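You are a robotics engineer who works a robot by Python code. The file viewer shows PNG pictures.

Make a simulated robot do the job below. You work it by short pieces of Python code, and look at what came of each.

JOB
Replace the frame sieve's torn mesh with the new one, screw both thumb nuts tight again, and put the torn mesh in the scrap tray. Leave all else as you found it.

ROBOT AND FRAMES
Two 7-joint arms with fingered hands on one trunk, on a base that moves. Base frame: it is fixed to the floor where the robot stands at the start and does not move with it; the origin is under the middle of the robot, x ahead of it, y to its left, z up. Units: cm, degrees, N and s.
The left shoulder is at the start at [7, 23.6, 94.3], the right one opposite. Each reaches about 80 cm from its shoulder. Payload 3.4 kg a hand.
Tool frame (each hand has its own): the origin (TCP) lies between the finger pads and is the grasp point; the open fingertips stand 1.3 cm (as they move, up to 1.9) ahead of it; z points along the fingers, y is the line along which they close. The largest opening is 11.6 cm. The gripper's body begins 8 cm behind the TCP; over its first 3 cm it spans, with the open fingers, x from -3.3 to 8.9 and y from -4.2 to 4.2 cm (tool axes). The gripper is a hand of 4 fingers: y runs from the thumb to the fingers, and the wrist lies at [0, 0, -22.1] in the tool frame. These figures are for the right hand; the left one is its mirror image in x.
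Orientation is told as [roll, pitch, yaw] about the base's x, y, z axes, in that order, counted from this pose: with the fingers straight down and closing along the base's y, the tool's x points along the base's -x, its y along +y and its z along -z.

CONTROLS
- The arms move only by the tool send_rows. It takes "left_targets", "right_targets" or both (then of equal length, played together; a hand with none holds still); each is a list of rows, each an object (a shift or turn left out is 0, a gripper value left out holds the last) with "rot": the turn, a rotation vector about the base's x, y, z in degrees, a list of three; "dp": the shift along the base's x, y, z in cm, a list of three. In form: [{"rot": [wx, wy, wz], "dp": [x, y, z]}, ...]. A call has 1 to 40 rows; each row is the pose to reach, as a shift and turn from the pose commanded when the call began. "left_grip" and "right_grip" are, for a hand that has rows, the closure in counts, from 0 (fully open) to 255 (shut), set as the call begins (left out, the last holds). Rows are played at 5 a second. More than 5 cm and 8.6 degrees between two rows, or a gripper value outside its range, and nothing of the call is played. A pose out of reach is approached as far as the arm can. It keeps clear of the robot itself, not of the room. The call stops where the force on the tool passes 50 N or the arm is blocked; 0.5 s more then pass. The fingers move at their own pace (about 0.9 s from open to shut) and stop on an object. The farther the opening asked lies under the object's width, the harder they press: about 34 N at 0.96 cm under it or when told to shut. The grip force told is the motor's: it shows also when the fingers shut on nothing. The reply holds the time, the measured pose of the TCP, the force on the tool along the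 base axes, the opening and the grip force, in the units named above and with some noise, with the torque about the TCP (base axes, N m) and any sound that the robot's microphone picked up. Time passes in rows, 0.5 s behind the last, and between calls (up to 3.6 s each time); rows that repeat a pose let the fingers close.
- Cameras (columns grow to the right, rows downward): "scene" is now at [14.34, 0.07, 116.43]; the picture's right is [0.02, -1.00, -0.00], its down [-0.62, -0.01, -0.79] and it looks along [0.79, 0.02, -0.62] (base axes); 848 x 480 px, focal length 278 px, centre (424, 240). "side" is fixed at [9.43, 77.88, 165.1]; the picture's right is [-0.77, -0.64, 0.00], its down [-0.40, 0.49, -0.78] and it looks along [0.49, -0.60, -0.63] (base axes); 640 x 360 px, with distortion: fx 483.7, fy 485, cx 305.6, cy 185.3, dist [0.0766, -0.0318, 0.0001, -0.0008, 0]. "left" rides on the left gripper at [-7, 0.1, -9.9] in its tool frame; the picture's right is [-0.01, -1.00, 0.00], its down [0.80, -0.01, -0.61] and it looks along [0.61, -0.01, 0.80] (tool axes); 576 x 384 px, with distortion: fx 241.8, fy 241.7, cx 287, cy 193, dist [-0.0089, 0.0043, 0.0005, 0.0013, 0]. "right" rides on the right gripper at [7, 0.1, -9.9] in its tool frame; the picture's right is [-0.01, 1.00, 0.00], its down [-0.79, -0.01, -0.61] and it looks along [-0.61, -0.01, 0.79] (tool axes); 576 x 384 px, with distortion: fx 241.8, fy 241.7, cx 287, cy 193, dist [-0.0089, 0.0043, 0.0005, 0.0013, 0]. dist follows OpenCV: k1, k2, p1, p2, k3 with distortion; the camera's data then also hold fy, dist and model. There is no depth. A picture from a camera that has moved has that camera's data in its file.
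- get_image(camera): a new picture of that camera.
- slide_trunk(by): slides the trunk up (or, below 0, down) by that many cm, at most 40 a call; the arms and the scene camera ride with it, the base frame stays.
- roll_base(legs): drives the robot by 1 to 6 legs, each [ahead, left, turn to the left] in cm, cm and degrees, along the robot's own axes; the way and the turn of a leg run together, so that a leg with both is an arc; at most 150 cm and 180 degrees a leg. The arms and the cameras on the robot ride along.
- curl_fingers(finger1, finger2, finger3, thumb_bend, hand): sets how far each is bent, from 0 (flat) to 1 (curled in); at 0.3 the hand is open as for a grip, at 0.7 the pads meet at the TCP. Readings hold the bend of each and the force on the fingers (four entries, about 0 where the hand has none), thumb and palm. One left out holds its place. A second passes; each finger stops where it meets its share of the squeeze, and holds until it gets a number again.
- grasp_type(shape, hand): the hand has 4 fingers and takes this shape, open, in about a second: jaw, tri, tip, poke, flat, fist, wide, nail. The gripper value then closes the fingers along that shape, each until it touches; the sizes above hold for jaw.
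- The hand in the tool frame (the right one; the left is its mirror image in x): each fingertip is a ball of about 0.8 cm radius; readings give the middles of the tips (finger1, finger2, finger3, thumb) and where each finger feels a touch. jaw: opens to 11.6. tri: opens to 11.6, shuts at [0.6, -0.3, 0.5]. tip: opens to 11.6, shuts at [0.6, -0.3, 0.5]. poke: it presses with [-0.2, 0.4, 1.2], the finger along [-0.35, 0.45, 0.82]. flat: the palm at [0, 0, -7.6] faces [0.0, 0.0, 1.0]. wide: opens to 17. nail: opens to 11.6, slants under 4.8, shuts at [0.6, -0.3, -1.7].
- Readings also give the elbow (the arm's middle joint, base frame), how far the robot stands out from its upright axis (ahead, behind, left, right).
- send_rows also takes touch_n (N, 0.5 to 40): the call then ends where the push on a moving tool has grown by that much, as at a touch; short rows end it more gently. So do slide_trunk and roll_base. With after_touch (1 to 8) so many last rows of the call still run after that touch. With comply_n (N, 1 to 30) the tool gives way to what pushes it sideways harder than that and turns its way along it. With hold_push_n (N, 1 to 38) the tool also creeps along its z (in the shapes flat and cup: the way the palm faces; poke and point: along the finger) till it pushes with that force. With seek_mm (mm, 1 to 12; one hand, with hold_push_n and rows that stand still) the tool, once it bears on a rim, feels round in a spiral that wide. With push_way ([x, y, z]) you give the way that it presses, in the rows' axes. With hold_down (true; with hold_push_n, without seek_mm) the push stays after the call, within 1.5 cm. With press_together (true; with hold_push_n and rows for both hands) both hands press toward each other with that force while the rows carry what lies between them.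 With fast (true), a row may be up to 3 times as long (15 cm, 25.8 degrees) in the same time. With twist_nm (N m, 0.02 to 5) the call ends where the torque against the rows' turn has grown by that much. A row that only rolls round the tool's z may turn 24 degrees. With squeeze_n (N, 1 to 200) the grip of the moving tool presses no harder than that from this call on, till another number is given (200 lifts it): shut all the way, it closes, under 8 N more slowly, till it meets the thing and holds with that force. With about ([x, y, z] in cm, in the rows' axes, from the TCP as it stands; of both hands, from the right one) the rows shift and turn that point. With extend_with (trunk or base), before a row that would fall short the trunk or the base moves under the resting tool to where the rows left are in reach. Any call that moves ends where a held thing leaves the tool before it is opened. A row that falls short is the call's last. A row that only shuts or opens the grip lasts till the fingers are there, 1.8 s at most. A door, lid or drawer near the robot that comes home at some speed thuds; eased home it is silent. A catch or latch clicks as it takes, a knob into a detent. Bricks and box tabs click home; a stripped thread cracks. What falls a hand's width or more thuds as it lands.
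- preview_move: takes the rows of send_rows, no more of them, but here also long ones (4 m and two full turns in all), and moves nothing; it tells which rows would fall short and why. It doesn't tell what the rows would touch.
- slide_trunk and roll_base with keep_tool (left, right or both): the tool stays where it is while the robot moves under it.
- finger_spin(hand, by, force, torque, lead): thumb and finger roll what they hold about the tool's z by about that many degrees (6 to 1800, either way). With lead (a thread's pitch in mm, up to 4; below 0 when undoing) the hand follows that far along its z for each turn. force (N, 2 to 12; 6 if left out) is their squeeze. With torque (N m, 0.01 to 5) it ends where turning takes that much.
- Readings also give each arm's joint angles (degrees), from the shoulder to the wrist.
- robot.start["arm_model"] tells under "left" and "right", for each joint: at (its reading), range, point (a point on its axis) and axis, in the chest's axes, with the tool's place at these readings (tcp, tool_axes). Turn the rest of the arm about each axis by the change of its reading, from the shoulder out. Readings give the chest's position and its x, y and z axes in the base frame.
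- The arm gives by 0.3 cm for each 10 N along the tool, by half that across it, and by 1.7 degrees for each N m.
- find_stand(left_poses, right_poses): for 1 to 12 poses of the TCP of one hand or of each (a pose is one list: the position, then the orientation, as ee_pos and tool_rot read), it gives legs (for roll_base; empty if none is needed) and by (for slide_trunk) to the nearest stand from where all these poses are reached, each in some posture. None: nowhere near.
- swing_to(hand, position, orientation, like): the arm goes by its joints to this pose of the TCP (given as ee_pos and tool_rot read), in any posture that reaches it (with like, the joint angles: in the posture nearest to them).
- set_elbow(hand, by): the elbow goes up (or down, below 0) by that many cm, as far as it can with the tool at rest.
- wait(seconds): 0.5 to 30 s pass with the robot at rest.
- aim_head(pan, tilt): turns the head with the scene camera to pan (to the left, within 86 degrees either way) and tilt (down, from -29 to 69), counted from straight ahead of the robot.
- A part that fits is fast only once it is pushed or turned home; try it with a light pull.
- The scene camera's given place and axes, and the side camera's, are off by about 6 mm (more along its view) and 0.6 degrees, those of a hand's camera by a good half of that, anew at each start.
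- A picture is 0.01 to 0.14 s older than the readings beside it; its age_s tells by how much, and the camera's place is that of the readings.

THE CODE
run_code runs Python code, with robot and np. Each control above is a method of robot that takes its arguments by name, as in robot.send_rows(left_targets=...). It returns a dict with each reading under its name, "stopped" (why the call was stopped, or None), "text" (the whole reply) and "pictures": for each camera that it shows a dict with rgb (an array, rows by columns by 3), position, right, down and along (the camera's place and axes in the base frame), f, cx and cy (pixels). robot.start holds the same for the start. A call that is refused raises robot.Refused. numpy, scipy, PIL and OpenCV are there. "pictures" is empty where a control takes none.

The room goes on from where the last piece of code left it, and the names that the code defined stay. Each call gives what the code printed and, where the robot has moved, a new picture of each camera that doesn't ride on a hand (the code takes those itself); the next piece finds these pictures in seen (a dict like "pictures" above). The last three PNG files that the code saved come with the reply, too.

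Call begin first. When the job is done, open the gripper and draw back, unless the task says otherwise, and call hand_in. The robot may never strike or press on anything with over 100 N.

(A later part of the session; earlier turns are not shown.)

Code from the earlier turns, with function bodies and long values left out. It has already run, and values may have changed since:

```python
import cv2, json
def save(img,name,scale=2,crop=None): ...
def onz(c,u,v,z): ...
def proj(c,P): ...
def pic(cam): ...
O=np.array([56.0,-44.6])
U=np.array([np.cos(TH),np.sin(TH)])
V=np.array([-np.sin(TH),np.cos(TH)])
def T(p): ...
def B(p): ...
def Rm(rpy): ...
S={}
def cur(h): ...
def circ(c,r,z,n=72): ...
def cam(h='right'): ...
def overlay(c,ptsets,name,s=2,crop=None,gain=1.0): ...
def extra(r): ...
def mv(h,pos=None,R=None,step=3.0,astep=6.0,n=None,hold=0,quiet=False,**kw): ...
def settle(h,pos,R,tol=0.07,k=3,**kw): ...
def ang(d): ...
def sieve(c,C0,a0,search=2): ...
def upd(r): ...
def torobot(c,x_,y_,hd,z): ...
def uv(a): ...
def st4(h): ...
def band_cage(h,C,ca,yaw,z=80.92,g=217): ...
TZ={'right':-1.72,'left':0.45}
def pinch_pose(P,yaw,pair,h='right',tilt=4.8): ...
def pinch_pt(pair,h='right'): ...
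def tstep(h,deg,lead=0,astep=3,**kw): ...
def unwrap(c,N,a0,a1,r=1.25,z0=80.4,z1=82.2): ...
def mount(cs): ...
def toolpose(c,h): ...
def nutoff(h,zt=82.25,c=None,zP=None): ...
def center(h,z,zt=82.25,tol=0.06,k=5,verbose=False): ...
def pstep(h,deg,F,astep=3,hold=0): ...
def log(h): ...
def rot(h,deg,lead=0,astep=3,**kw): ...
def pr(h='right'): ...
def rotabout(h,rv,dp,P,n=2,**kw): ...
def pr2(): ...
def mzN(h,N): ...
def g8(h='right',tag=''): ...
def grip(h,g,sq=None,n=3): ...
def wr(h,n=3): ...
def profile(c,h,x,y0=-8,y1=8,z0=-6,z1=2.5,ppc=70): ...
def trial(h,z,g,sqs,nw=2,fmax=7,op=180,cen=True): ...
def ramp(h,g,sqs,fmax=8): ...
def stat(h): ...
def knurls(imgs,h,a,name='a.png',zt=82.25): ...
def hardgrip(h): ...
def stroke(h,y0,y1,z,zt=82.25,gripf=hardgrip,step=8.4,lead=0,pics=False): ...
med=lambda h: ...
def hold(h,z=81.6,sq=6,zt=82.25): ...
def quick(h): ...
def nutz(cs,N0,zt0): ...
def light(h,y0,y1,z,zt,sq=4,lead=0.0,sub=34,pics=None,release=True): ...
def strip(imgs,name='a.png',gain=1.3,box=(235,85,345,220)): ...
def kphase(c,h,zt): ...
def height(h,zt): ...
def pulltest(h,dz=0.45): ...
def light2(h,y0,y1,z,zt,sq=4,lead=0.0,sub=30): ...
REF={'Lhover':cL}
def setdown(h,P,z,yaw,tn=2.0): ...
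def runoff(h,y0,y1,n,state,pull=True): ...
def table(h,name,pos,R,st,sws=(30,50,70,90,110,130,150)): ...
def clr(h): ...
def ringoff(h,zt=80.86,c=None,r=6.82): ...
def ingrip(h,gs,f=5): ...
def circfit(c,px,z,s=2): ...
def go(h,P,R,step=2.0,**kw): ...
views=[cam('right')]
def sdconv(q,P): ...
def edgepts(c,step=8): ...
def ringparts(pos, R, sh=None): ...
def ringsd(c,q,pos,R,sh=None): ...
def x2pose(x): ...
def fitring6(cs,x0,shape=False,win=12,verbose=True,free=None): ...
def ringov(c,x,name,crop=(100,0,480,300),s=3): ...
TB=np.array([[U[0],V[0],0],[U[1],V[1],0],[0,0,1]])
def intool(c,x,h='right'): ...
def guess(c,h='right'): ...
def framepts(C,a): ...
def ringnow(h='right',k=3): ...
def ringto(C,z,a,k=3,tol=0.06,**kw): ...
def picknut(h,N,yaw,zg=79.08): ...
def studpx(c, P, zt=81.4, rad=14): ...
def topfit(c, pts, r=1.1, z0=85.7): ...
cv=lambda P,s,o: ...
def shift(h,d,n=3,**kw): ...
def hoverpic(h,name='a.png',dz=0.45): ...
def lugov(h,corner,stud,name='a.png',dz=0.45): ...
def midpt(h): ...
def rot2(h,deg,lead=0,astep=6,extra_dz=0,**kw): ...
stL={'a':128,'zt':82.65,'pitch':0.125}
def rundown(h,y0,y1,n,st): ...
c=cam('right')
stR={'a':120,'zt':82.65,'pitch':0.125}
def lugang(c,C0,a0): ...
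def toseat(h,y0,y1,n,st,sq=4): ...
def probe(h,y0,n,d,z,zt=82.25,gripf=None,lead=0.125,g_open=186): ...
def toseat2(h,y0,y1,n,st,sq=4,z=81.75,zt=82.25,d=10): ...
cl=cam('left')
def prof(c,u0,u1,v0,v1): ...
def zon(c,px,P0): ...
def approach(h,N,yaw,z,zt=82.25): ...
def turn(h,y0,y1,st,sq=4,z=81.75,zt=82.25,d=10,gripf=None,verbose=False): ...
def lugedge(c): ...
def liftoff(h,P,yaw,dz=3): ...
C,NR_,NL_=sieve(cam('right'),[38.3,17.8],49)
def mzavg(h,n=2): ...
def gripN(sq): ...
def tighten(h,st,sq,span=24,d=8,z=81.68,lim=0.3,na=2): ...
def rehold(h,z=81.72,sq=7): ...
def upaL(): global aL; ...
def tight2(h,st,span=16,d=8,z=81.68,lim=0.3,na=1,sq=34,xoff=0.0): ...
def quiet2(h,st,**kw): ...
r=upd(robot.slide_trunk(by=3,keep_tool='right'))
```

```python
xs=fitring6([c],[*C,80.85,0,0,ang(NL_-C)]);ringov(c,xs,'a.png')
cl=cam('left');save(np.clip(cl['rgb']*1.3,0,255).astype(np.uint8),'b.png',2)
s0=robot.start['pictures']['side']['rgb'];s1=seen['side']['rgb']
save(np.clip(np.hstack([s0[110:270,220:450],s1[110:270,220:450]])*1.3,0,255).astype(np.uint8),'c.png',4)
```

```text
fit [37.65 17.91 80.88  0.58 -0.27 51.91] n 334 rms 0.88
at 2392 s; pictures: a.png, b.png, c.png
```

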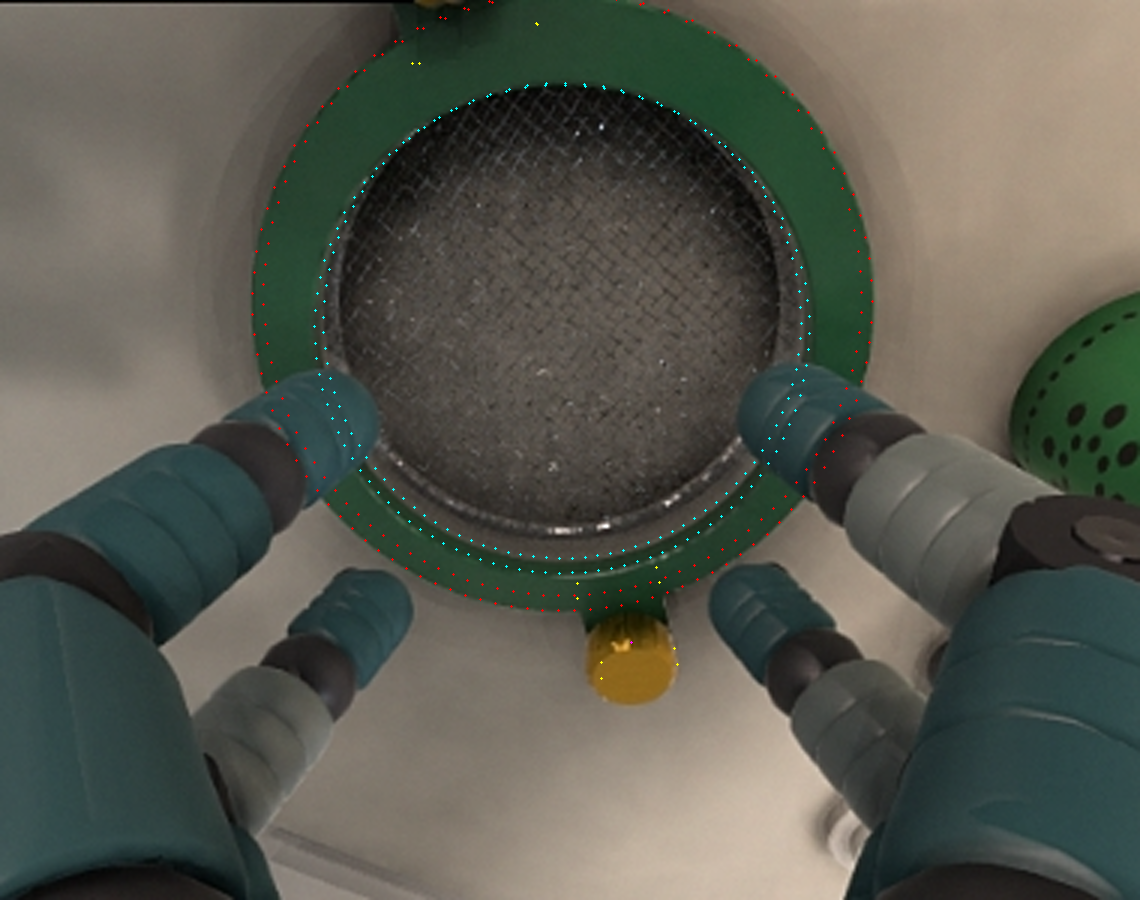

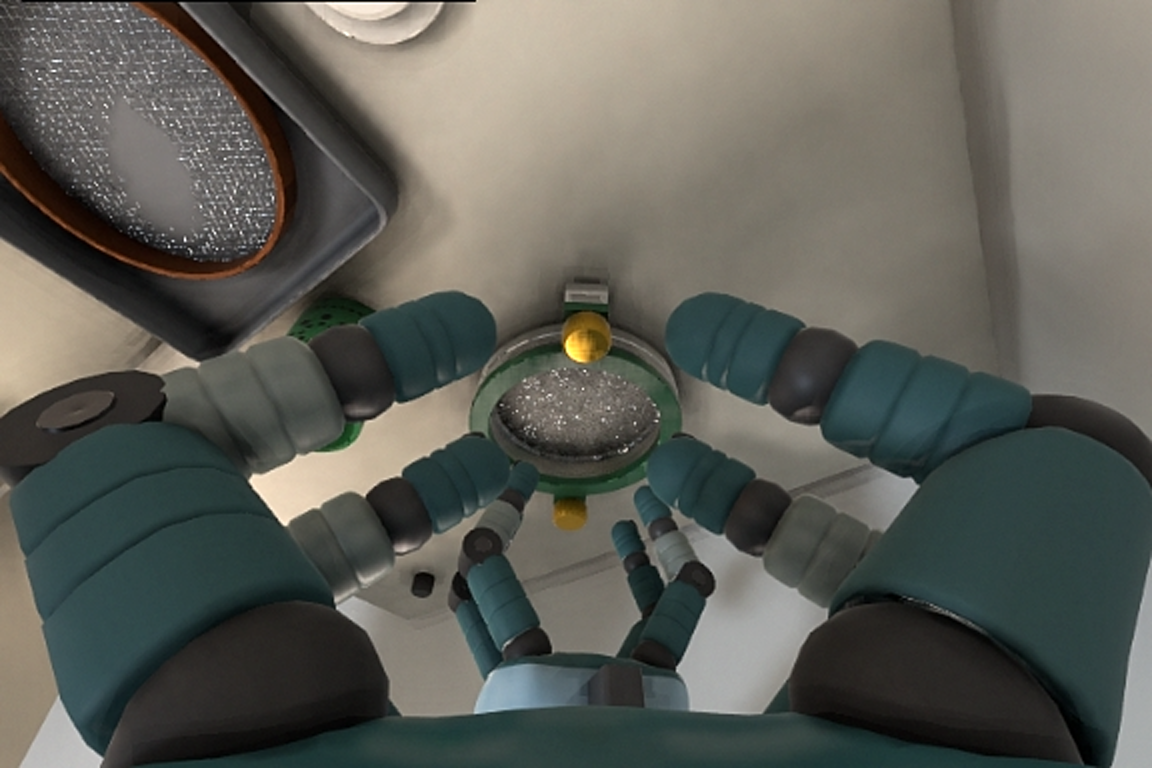

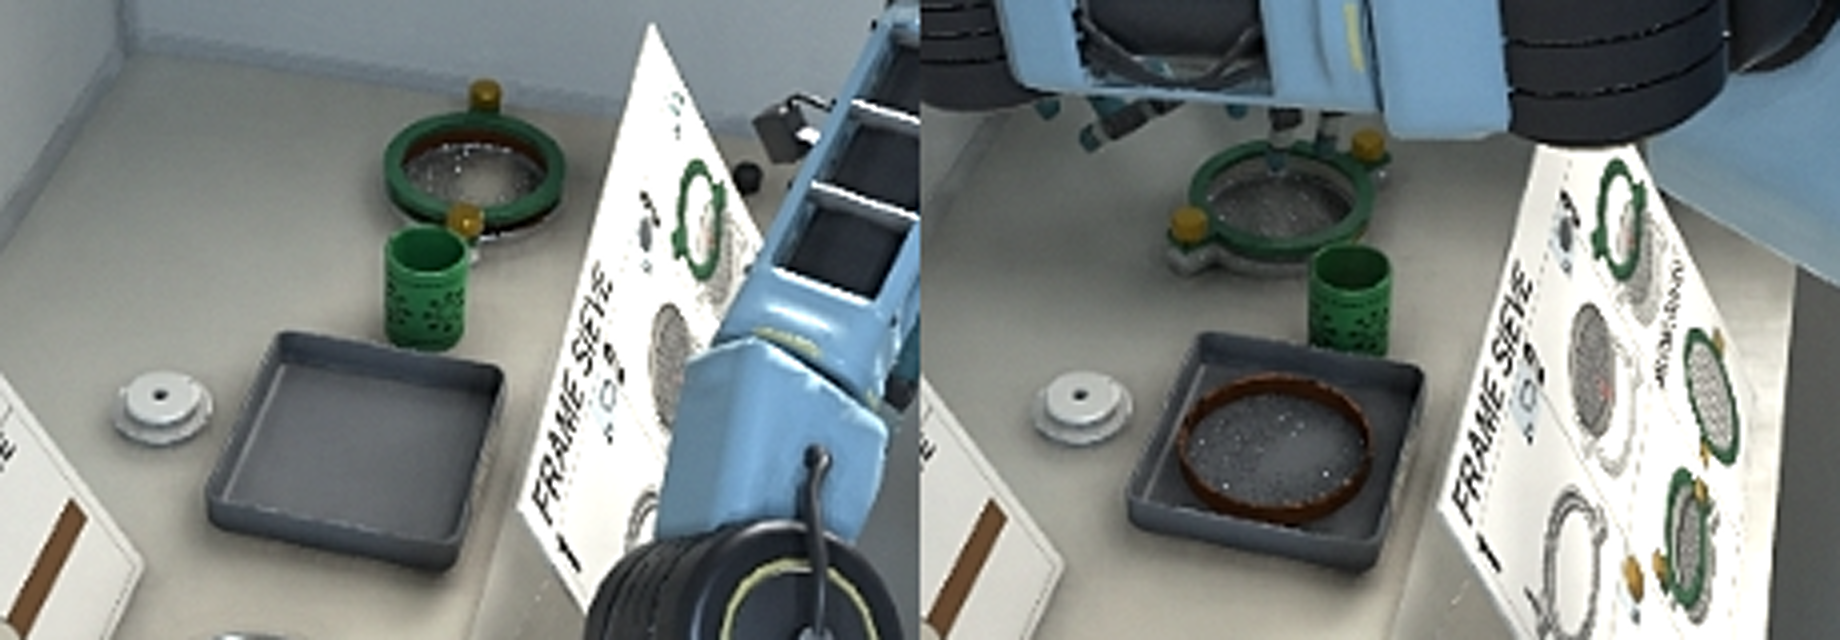

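```python
Rs=Rm([0,0,63]);Cs=xs[:2]
go('right',[*Cs,83],Rs,step=1.2,touch_n=4);settle('right',B([*Cs,83]),Rs,tol=0.1)
c=cam('right');x_=fitring6([c],[*Cs,80.86,0,0,52],free=[0,1,5]);o,M=intool(c,x_)
p,R=cur('right');lat=R@np.array([o[0],o[1],0]);dz=-(o[2]-0.15)
rows=[{'dp':lat.tolist()}]+[{'dp':(lat+[0,0,dz*(i+1)/6]).tolist()} for i in range(6)]
r=upd(robot.send_rows(right_targets=rows,touch_n=3));extra(r);assert not r['stopped']
c=cam('right');x_=fitring6([c],[*Cs,80.86,0,0,52],free=[0,1,5]);intool(c,x_);st4('right')
ingrip('right',[105,88,80,74],f=16)
c=cam('right');x_=fitring6([c],x_,free=[0,1,5]);o,M=intool(c,x_);ringov(c,x_,'a.png',crop=(60,0,520,320))
```

```text
fit [37.6  17.81 80.86  0.    0.   51.62] n 319 rms 0.72
  ring in tool [-0.02 -0.03  2.07] normal [-0. -0. -1.] lug ang 166.2
fit [37.62 17.84 80.86  0.    0.   51.34] n 345 rms 1.13
  ring in tool [ 0.06 -0.08  0.08] normal [-0. -0. -1.] lug ang 166.5
   right tcp [37.55 18.02 80.93] w 5.43 gf 0.0 tips [[3.52, 0.57], [3.51, 0.47], [-3.55, 0.48], [-3.51, 0.51]] ff [0.1, 0.0, 0.0, 0.0, 0.0, 0.1] F [0.2, -0.1, 0.1] touch None
g 105   right tcp [37.56 18.03 80.94] w 6.84 gf 0.0 tips [[4.25, 0.53], [4.26, 0.58], [-4.19, 0.51], [-4.28, 0.45]] ff [0.0, 0.0, 0.1, 0.0, 0.0, 0.1] F [-0.3, -0.4, -0.1] touch None
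g 88   right tcp [37.56 18.03 80.94] w 7.28 gf 0.0 tips [[4.27, 0.43], [4.26, 0.47], [-4.35, 0.6], [-4.35, 0.45]] ff [0.0, 0.0, 0.1, 0.0, 0.0, 0.0] F [1.0, -0.4, 1.4] touch None
g 80   right tcp [37.56 18.04 80.98] w 7.54 gf 0.1 tips [[4.4, 0.5], [4.26, 0.47], [-4.35, 0.6], [-4.53, 0.49]] ff [0.0, 0.1, 0.0, 0.1, 0.1, 0.1] F [1.1, -0.6, 2.1] touch None
g 74   right tcp [37.54 18.02 80.98] w 7.52 gf 0.0 tips [[4.4, 0.5], [4.26, 0.47], [-4.35, 0.6], [-4.53, 0.49]] ff [0.0, 0.0, 0.1, 0.1, 0.1, 0.1] F [0.0, 0.5, 1.0] touch None
fit [37.54 17.81 80.86  0.    0.   51.04] n 337 rms 1.11
  ring in tool [ 0.07 -0.1   0.12] normal [-0.   -0.01 -1.  ] lug ang 166.8
at 2411 s; pictures: scene, side, a.png
```

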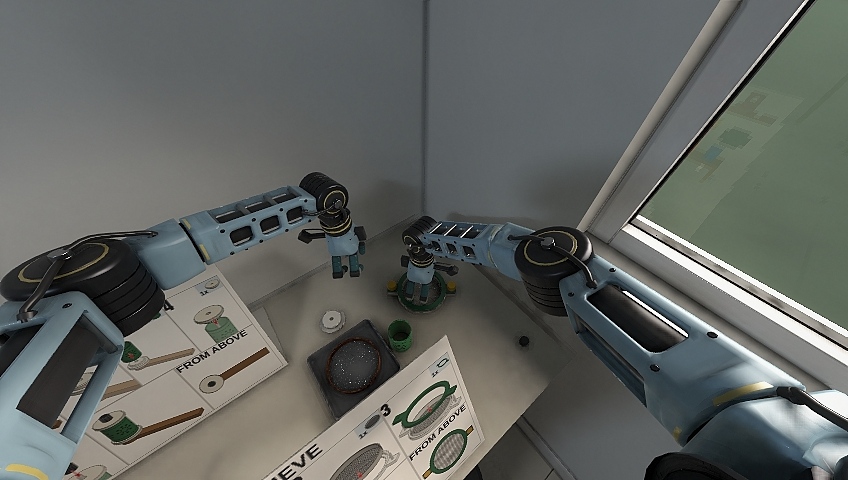

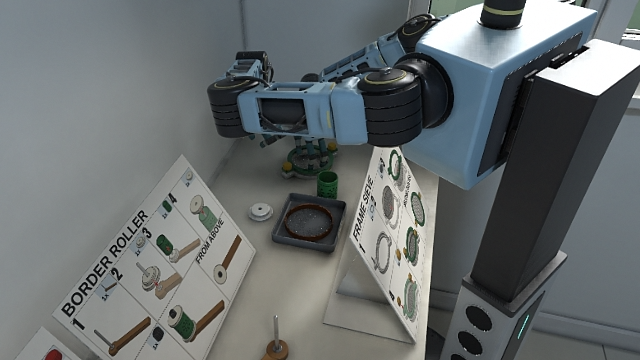

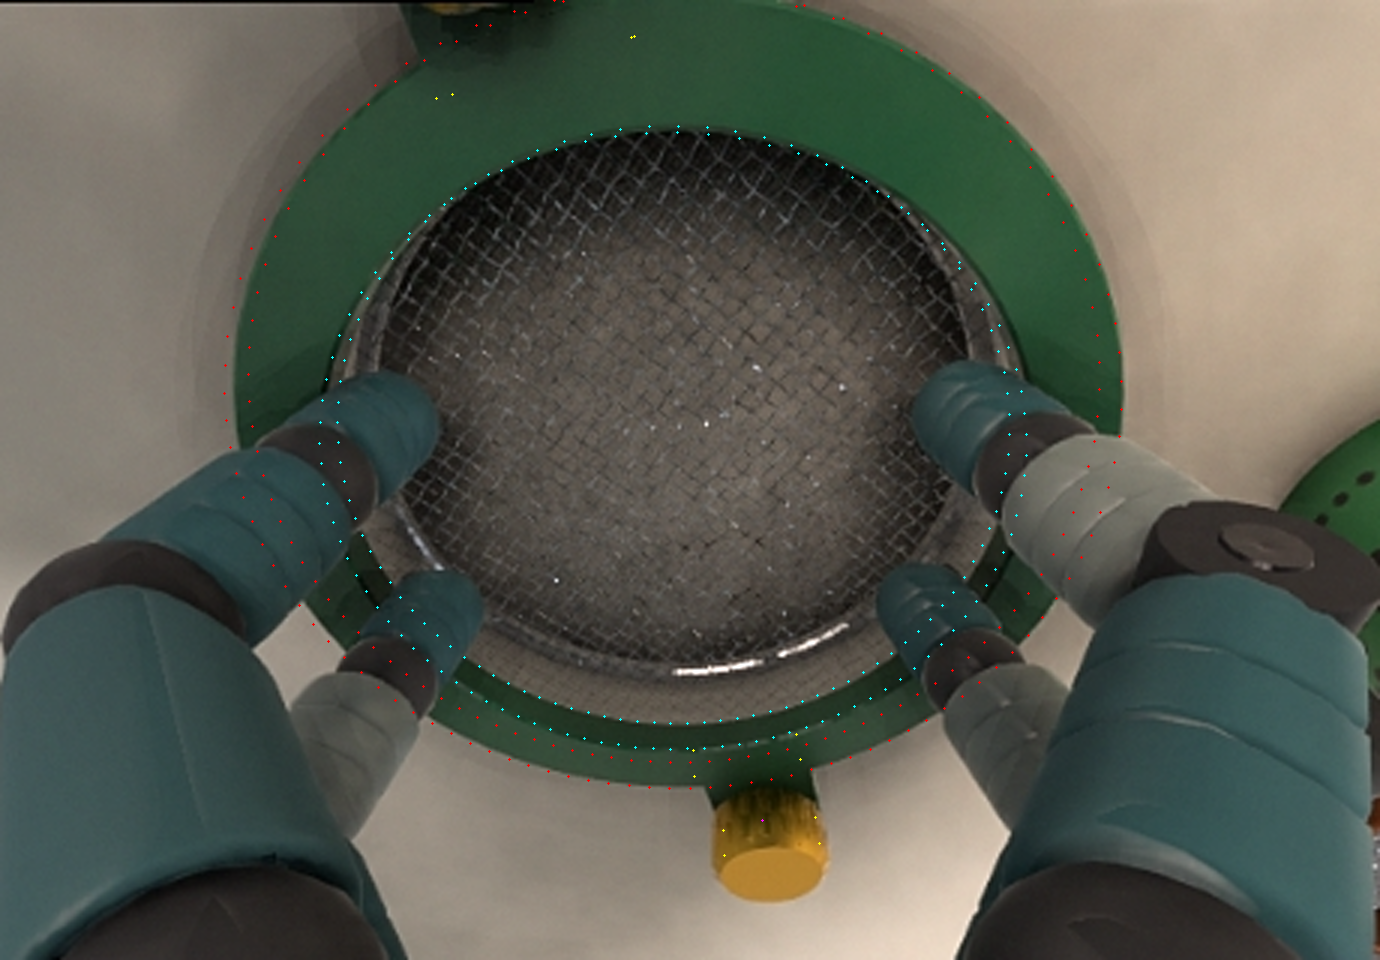

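```python
grip('right',80,n=3);st4('right')
p0,R0_=cur('right');Cnow=np.array([37.58,17.87]);anow=51.5
Ct=np.array([30.25,12.16]);at=96.1
for k in range(3):
    f=1/(3-k);d=(Ct-Cnow)*f;da=(at-anow)*f;n=8
    rows=[{'dp':(TB@np.r_[d*(i+1)/n,0.1 if k==0 else 0]).tolist(),'rot':[0,0,da*(i+1)/n]} for i in range(n)]
    r=upd(robot.send_rows(right_targets=rows,touch_n=9));extra(r)
    Cnow=Cnow+d;anow+=da
    c=cam('right');x_=fitring6([c],[*Cnow,80.86,0,0,anow],free=[0,1,2,5]);intool(c,x_);st4('right');clr('right')
    Cnow=x_[:2];anow=x_[5]
    if r['stopped']: break
ringov(c,x_,'a.png',crop=(60,0,520,320))
```

```text
right tcp [37.55 18.03 80.96] w 7.31 gf 0.0 tips [[4.4, 0.5], [4.26, 0.47], [-4.35, 0.6], [-4.53, 0.49]] ff [0.0, 0.0, 0.1, 0.0, 0.0, 0.0] F [-0.4, 0.0, 1.4] touch None
fit [35.21 15.9  80.73  0.    0.   62.54] n 354 rms 0.54
  ring in tool [ 0.04 -0.05  0.37] normal [-0.   -0.01 -1.  ] lug ang 170.2
   right tcp [35.12 16.11 81.17] w 7.3 gf 0.1 tips [[4.4, 0.5], [4.26, 0.47], [-4.47, 0.53], [-4.53, 0.49]] ff [0.0, 0.1, 0.0, 0.0, 0.1, 0.1] F [0.9, 0.7, 0.7] touch None
   right clear [7.2, 12.0] el [  9.4  12.4 119.5] tcp [35.12 16.11 81.17] chest 128.21
fit [32.74 14.08 80.69  0.    0.   79.16] n 341 rms 0.56
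  ring in tool [ 0.03 -0.07  0.43] normal [ 0.   -0.01 -1.  ] lug ang 170.3
   right tcp [32.73 14.28 81.13] w 7.33 gf 0.0 tips [[4.4, 0.5], [4.26, 0.47], [-4.47, 0.53], [-4.53, 0.49]] ff [0.0, 0.0, 0.0, 0.0, 0.0, 0.1] F [0.8, 0.1, 0.1] touch None
   right clear [5.5, 13.3] el [  7.6   9.6 120.4] tcp [32.73 14.28 81.13] chest 128.21
fit [30.16 12.14 80.7   0.    0.   96.34] n 335 rms 0.45
  ring in tool [ 0.05 -0.08  0.43] normal [-0.   -0.01 -1.  ] lug ang 170.2
   right tcp [30.09 12.25 81.24] w 7.33 gf 0.0 tips [[4.31, 0.44], [4.26, 0.47], [-4.47, 0.53], [-4.46, 0.39]] ff [0.0, 0.0, 0.1, 0.0, 0.1, 0.0] F [0.2, 1.5, 0.1] touch None
   right clear [5.0, 14.6] el [  5.5   7.3 121.1] tcp [30.09 12.25 81.24] chest 128.21
at 2429 s; pictures: scene, side, a.png
```

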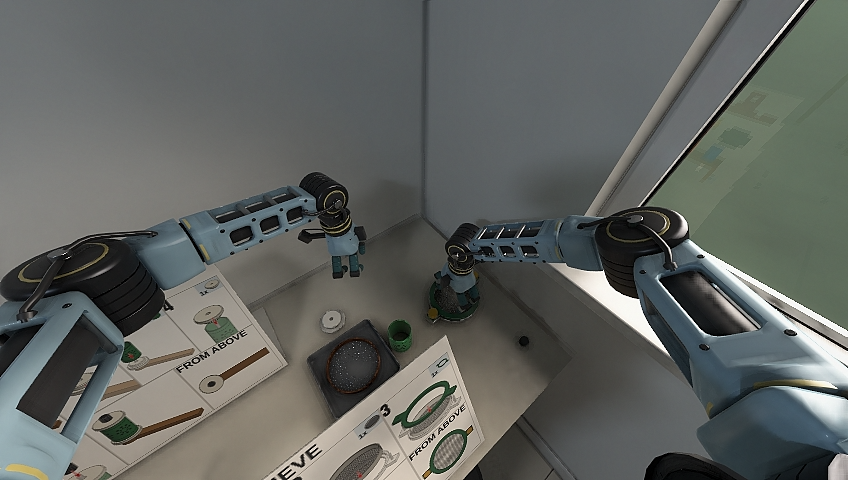

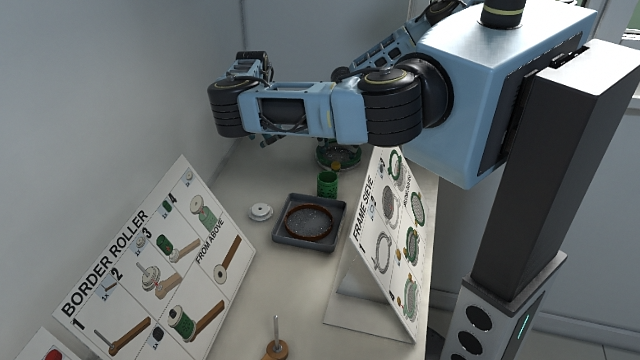

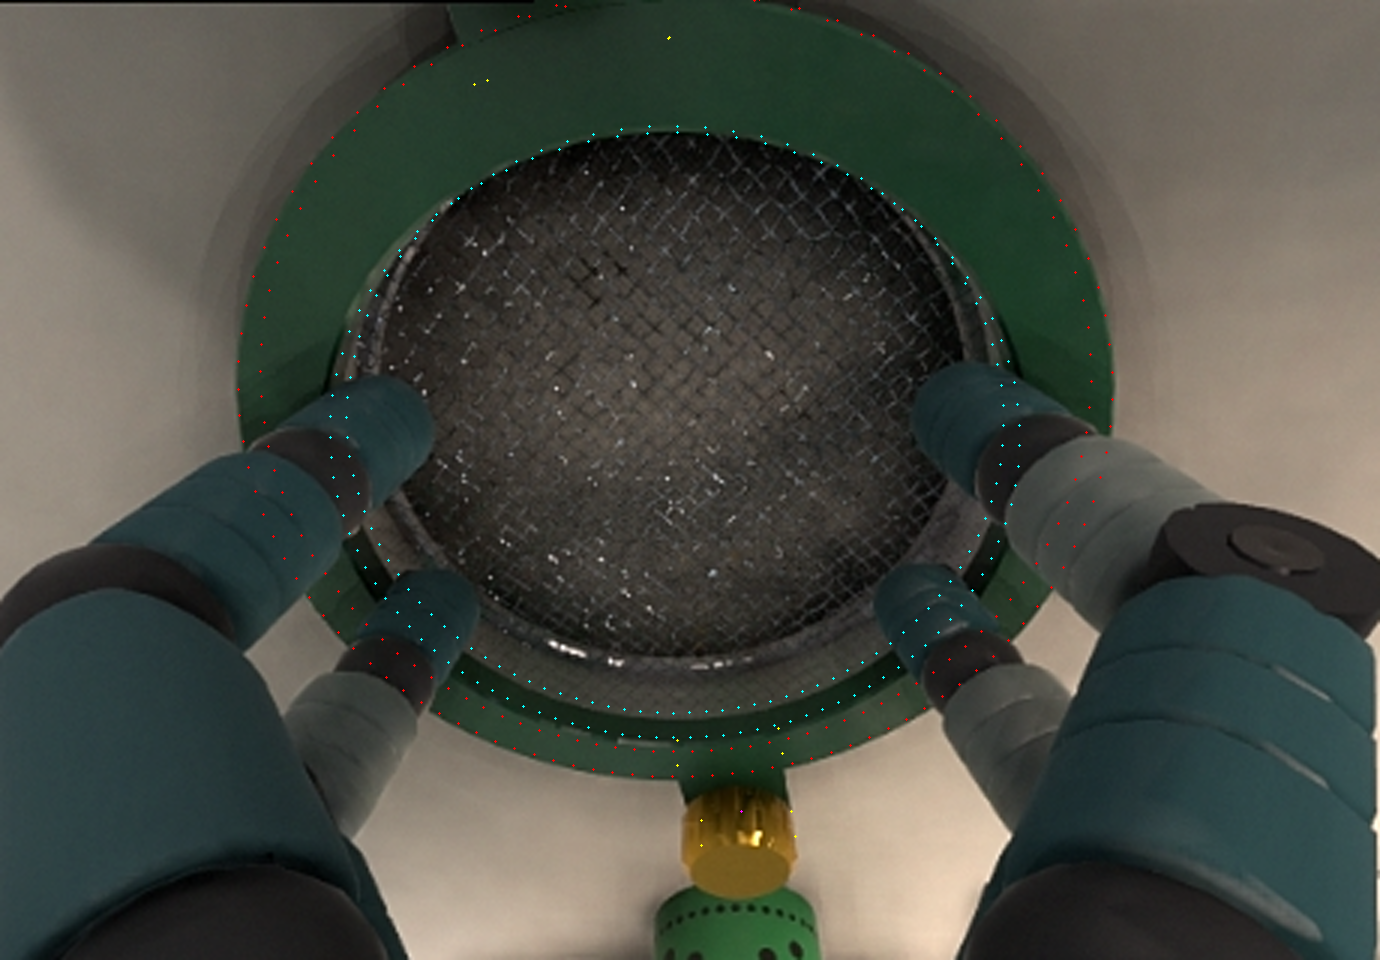

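```python
grip('right',100,n=3);grip('right',135,n=3);st4('right')
p,R=cur('right');mv('right',p+[0,0,2],R,step=0.5,quiet=True,touch_n=3);mv('right',p+[0,0,5],R,step=1.5,quiet=True);clr('right')
go('right',[33,16,91],Rm([0,0,106]),step=1.5,hold=1);clr('right')
cr=cam('right');Ro=np.array([28.7,30.8]);Rt0=np.array([30.17,28.85])
overlay(cr,[circ(Ro,2.8,84.8,36),circ(Ro,2.8,78.1,36),circ(Rt0,2.8,78.1,36)],'a.png',s=3,crop=(100,0,480,380),gain=1.3)
names=[k for k,v in list(globals().items()) if isinstance(v,dict) and 'rgb' in v and 'position' in v];print([(k,T(globals()[k]['position']).round(0).tolist()) for k in names]);print(list(REF))
```

```text
right tcp [30.09 12.44 81.21] w 5.34 gf 0.0 tips [[3.5, 0.51], [3.42, 0.36], [-3.43, 0.5], [-3.52, 0.37]] ff [0.0, 0.1, 0.1, 0.1, 0.0, 0.0] F [-1.0, -0.1, 1.1] touch None
   right clear [4.5, 16.1] el [  4.6   5.7 124.3] tcp [30.2  12.57 86.39] chest 128.23
   right clear [4.1, 16.2] el [  6.7   7.2 126.1] tcp [32.81 15.83 90.92] chest 128.23
[('sc', [6.0, 43.0, 144.0]), ('sd', [10.0, 131.0, 165.0]), ('d1', [10.0, 131.0, 165.0]), ('p1', [-25.0, 55.0, 143.0]), ('p2', [-21.0, 65.0, 144.0]), ('s2', [-21.0, 59.0, 143.0]), ('c', [30.0, 6.0, 91.0]), ('l1', [8.0, 52.0, 142.0]), ('r1', [-20.0, 22.0, 135.0]), ('l0', [8.0, 52.0, 112.0]), ('r0', [-20.0, 22.0, 105.0]), ('v0', [20.0, 30.0, 130.0]), ('l2', [35.0, 67.0, 132.0]), ('s3', [1.0, 48.0, 144.0]), ('v1', [23.0, 18.0, 122.0]), ('v2', [23.0, 16.0, 112.0]), ('s4', [1.0, 48.0, 144.0]), ('v3', [23.0, 16.0, 104.0]), ('v4', [15.0, 16.0, 98.0]), ('v5', [10.0, 14.0, 94.0]), ('cs', [10.0, 131.0, 165.0]), ('c0', [50.0, 24.0, 89.0]), ('c1', [46.0, 29.0, 89.0]), ('cl', [51.0, 37.0, 102.0]), ('ca', [49.0, 24.0, 90.0]), ('cR', [36.0, 6.0, 94.0]), ('cL', [51.0, 38.0, 96.0]), ('c2', [53.0, 33.0, 92.0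]), ('cr', [32.0, 9.0, 101.0]), ('c_', [53.0, 33.0, 92.0]), ('Lh', [43.0, 30.0, 94.0]), ('cra', [29.0, 8.0, 100.0]), ('cb', [49.0, 24.0, 90.0]), ('crb', [29.0, 8.0, 100.0]), ('cc', [49.0, 24.0, 90.0]), ('c_old', [50.0, 38.0, 102.0])]
['Lhover', 'Rhover', 'ring0', 'ring1', 'ringpose', 'ring2', 'base_c1', 'base_c2', 'baseL', 'meshgrip', 'mesh_seated', 'ring_back']
at 2437 s; pictures: scene, side, a.png
```

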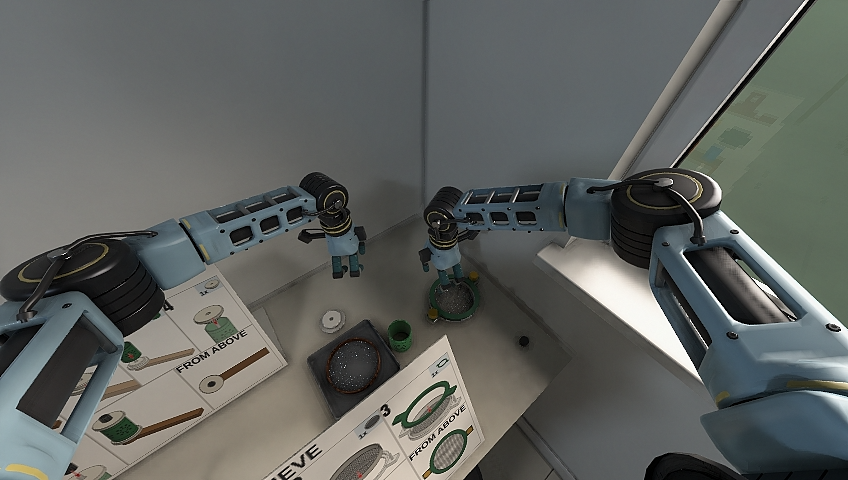

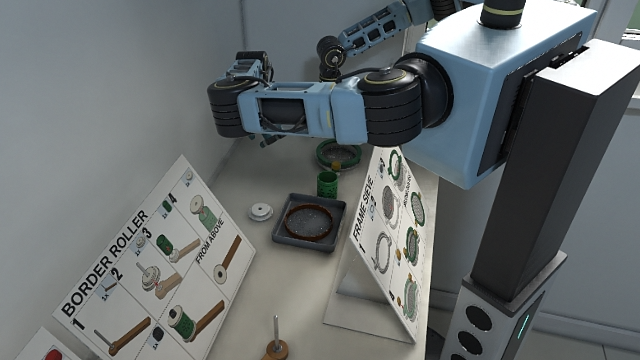

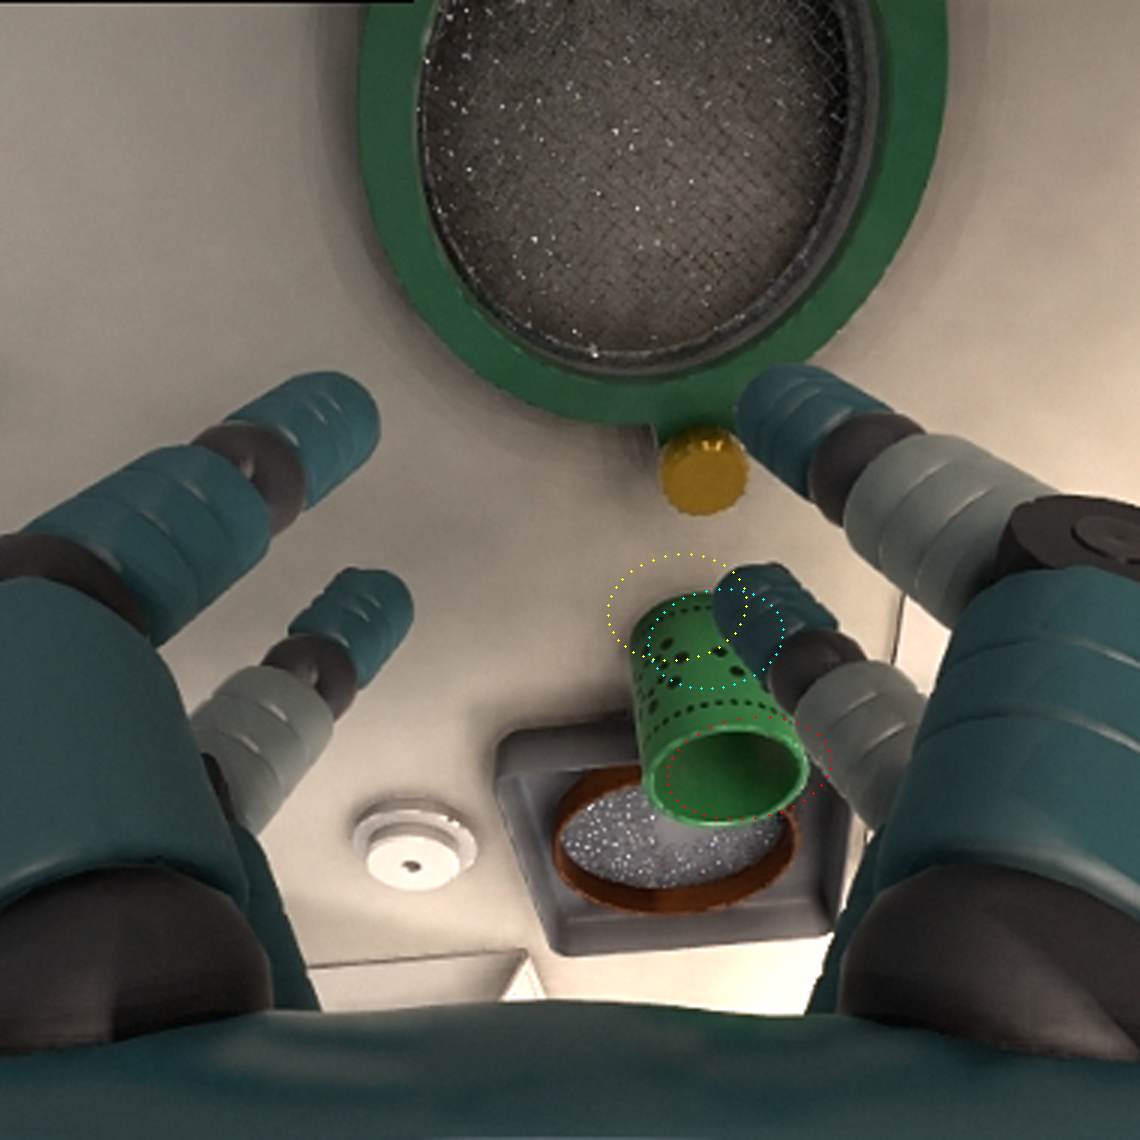

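```python
def unwrap(c,C,r=2.8,a0=150,a1=360):
    A=np.radians(np.arange(a0,a1,0.25));Z=np.arange(85.5,77.6,-0.02);AA,ZZ=np.meshgrid(A,Z)
    uu=C[0]+r*np.cos(AA);vv=C[1]+r*np.sin(AA)
    P=np.stack([O[0]+uu*U[0]+vv*V[0],O[1]+uu*U[1]+vv*V[1],ZZ],-1).reshape(-1,3);px=proj(c,P).reshape(AA.shape+(2,)).astype(np.float32)
    im=np.clip(cv2.remap(np.ascontiguousarray(c['rgb']),px[...,0],px[...,1],cv2.INTER_CUBIC)*1.5,0,255).astype(np.uint8)
    for a in range(a0,a1,15): cv2.putText(im,str(a),((a-a0)*4,12),0,0.4,(255,255,0),1);cv2.line(im,((a-a0)*4,12),((a-a0)*4,25),(255,255,0),1)
    return im
Ro=T(onz(cr,*cv((725,774),3,[100,0]),84.8))[:2];print(Ro)
print([(k,proj(globals()[k],B([*Rt0,82]))[0].round(0)) for k in('v1','v2','v3','v4','v5')])
ims=[unwrap(globals()[k],Rt0) for k in('v3','v4','v5')]+[unwrap(cr,Ro),unwrap(c,Ro),unwrap(views[1],Ro)]
save(np.vstack([np.hstack(ims[i::3]) for i in range(3)]),'a.png',1)
```

```text
[29.49 30.8 ]
[('v1', array([360.,  69.])), ('v2', array([398.,  85.])), ('v3', array([428., 109.])), ('v4', array([431., 218.])), ('v5', array([452., 291.]))]
at 2437 s; pictures: a.png
```

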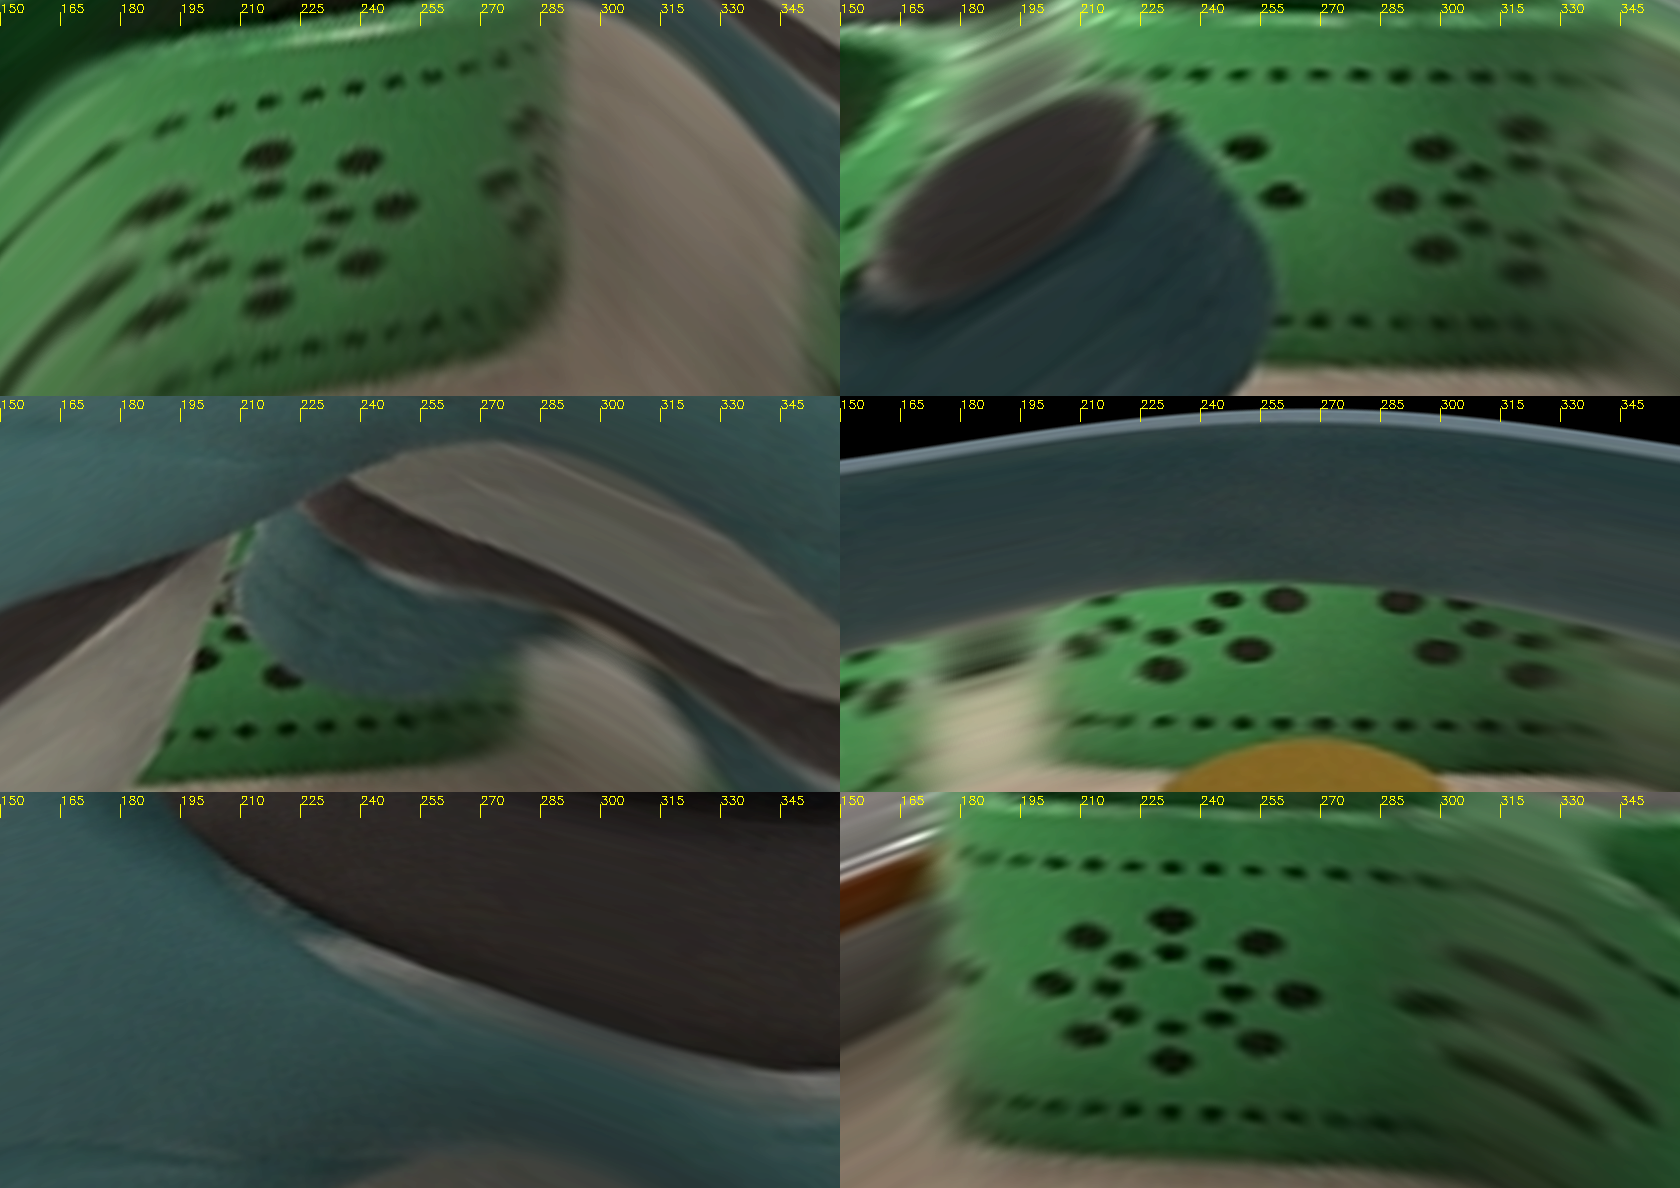

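```python
r=upd(robot.slide_trunk(by=6));extra(r);clr('right');clr('left')
upd(robot.grasp_type(shape='jaw',hand='left'));TZ['left']=0.5
upd(robot.send_rows(left_targets=[{}]*5,right_targets=[{}]*5,left_grip=0,right_grip=0));extra(S)
cr=cam('right');cl=cam('left')
xs=fitring6([cr,cl],[30.2,12.15,80.86,0,0,96]);sieve(cl,xs[:2],96)
save(np.clip(cr['rgb']*1.4,0,255).astype(np.uint8),'a.png',3,crop=(130,0,450,300));save(np.clip(cl['rgb']*1.4,0,255).astype(np.uint8),'b.png',2)
sc=pic('scene');save(np.clip(sc['rgb']*1.5,0,255).astype(np.uint8),'c.png',5,crop=(290,250,560,440))
```

```text
right clear [4.1, 16.2] el [  6.8   7.2 132.3] tcp [32.86 15.9  96.8 ] chest 134.39
   left clear [29.7, 21.7] el [ 39.9  61.6 127.9] tcp [46.89 31.23 99.18] chest 134.39
fit [30.27 12.45 81.   -0.5   0.07 96.27] n 365 rms 0.97
C [30.26 11.78] 39 NR [31.49  4.01] 0.78 NL [29.55 20.45] 0.84 (np.float64(16.554123636249223), 96.73395406850634)
at 2441 s; pictures: scene, side, a.png, b.png, c.png
```

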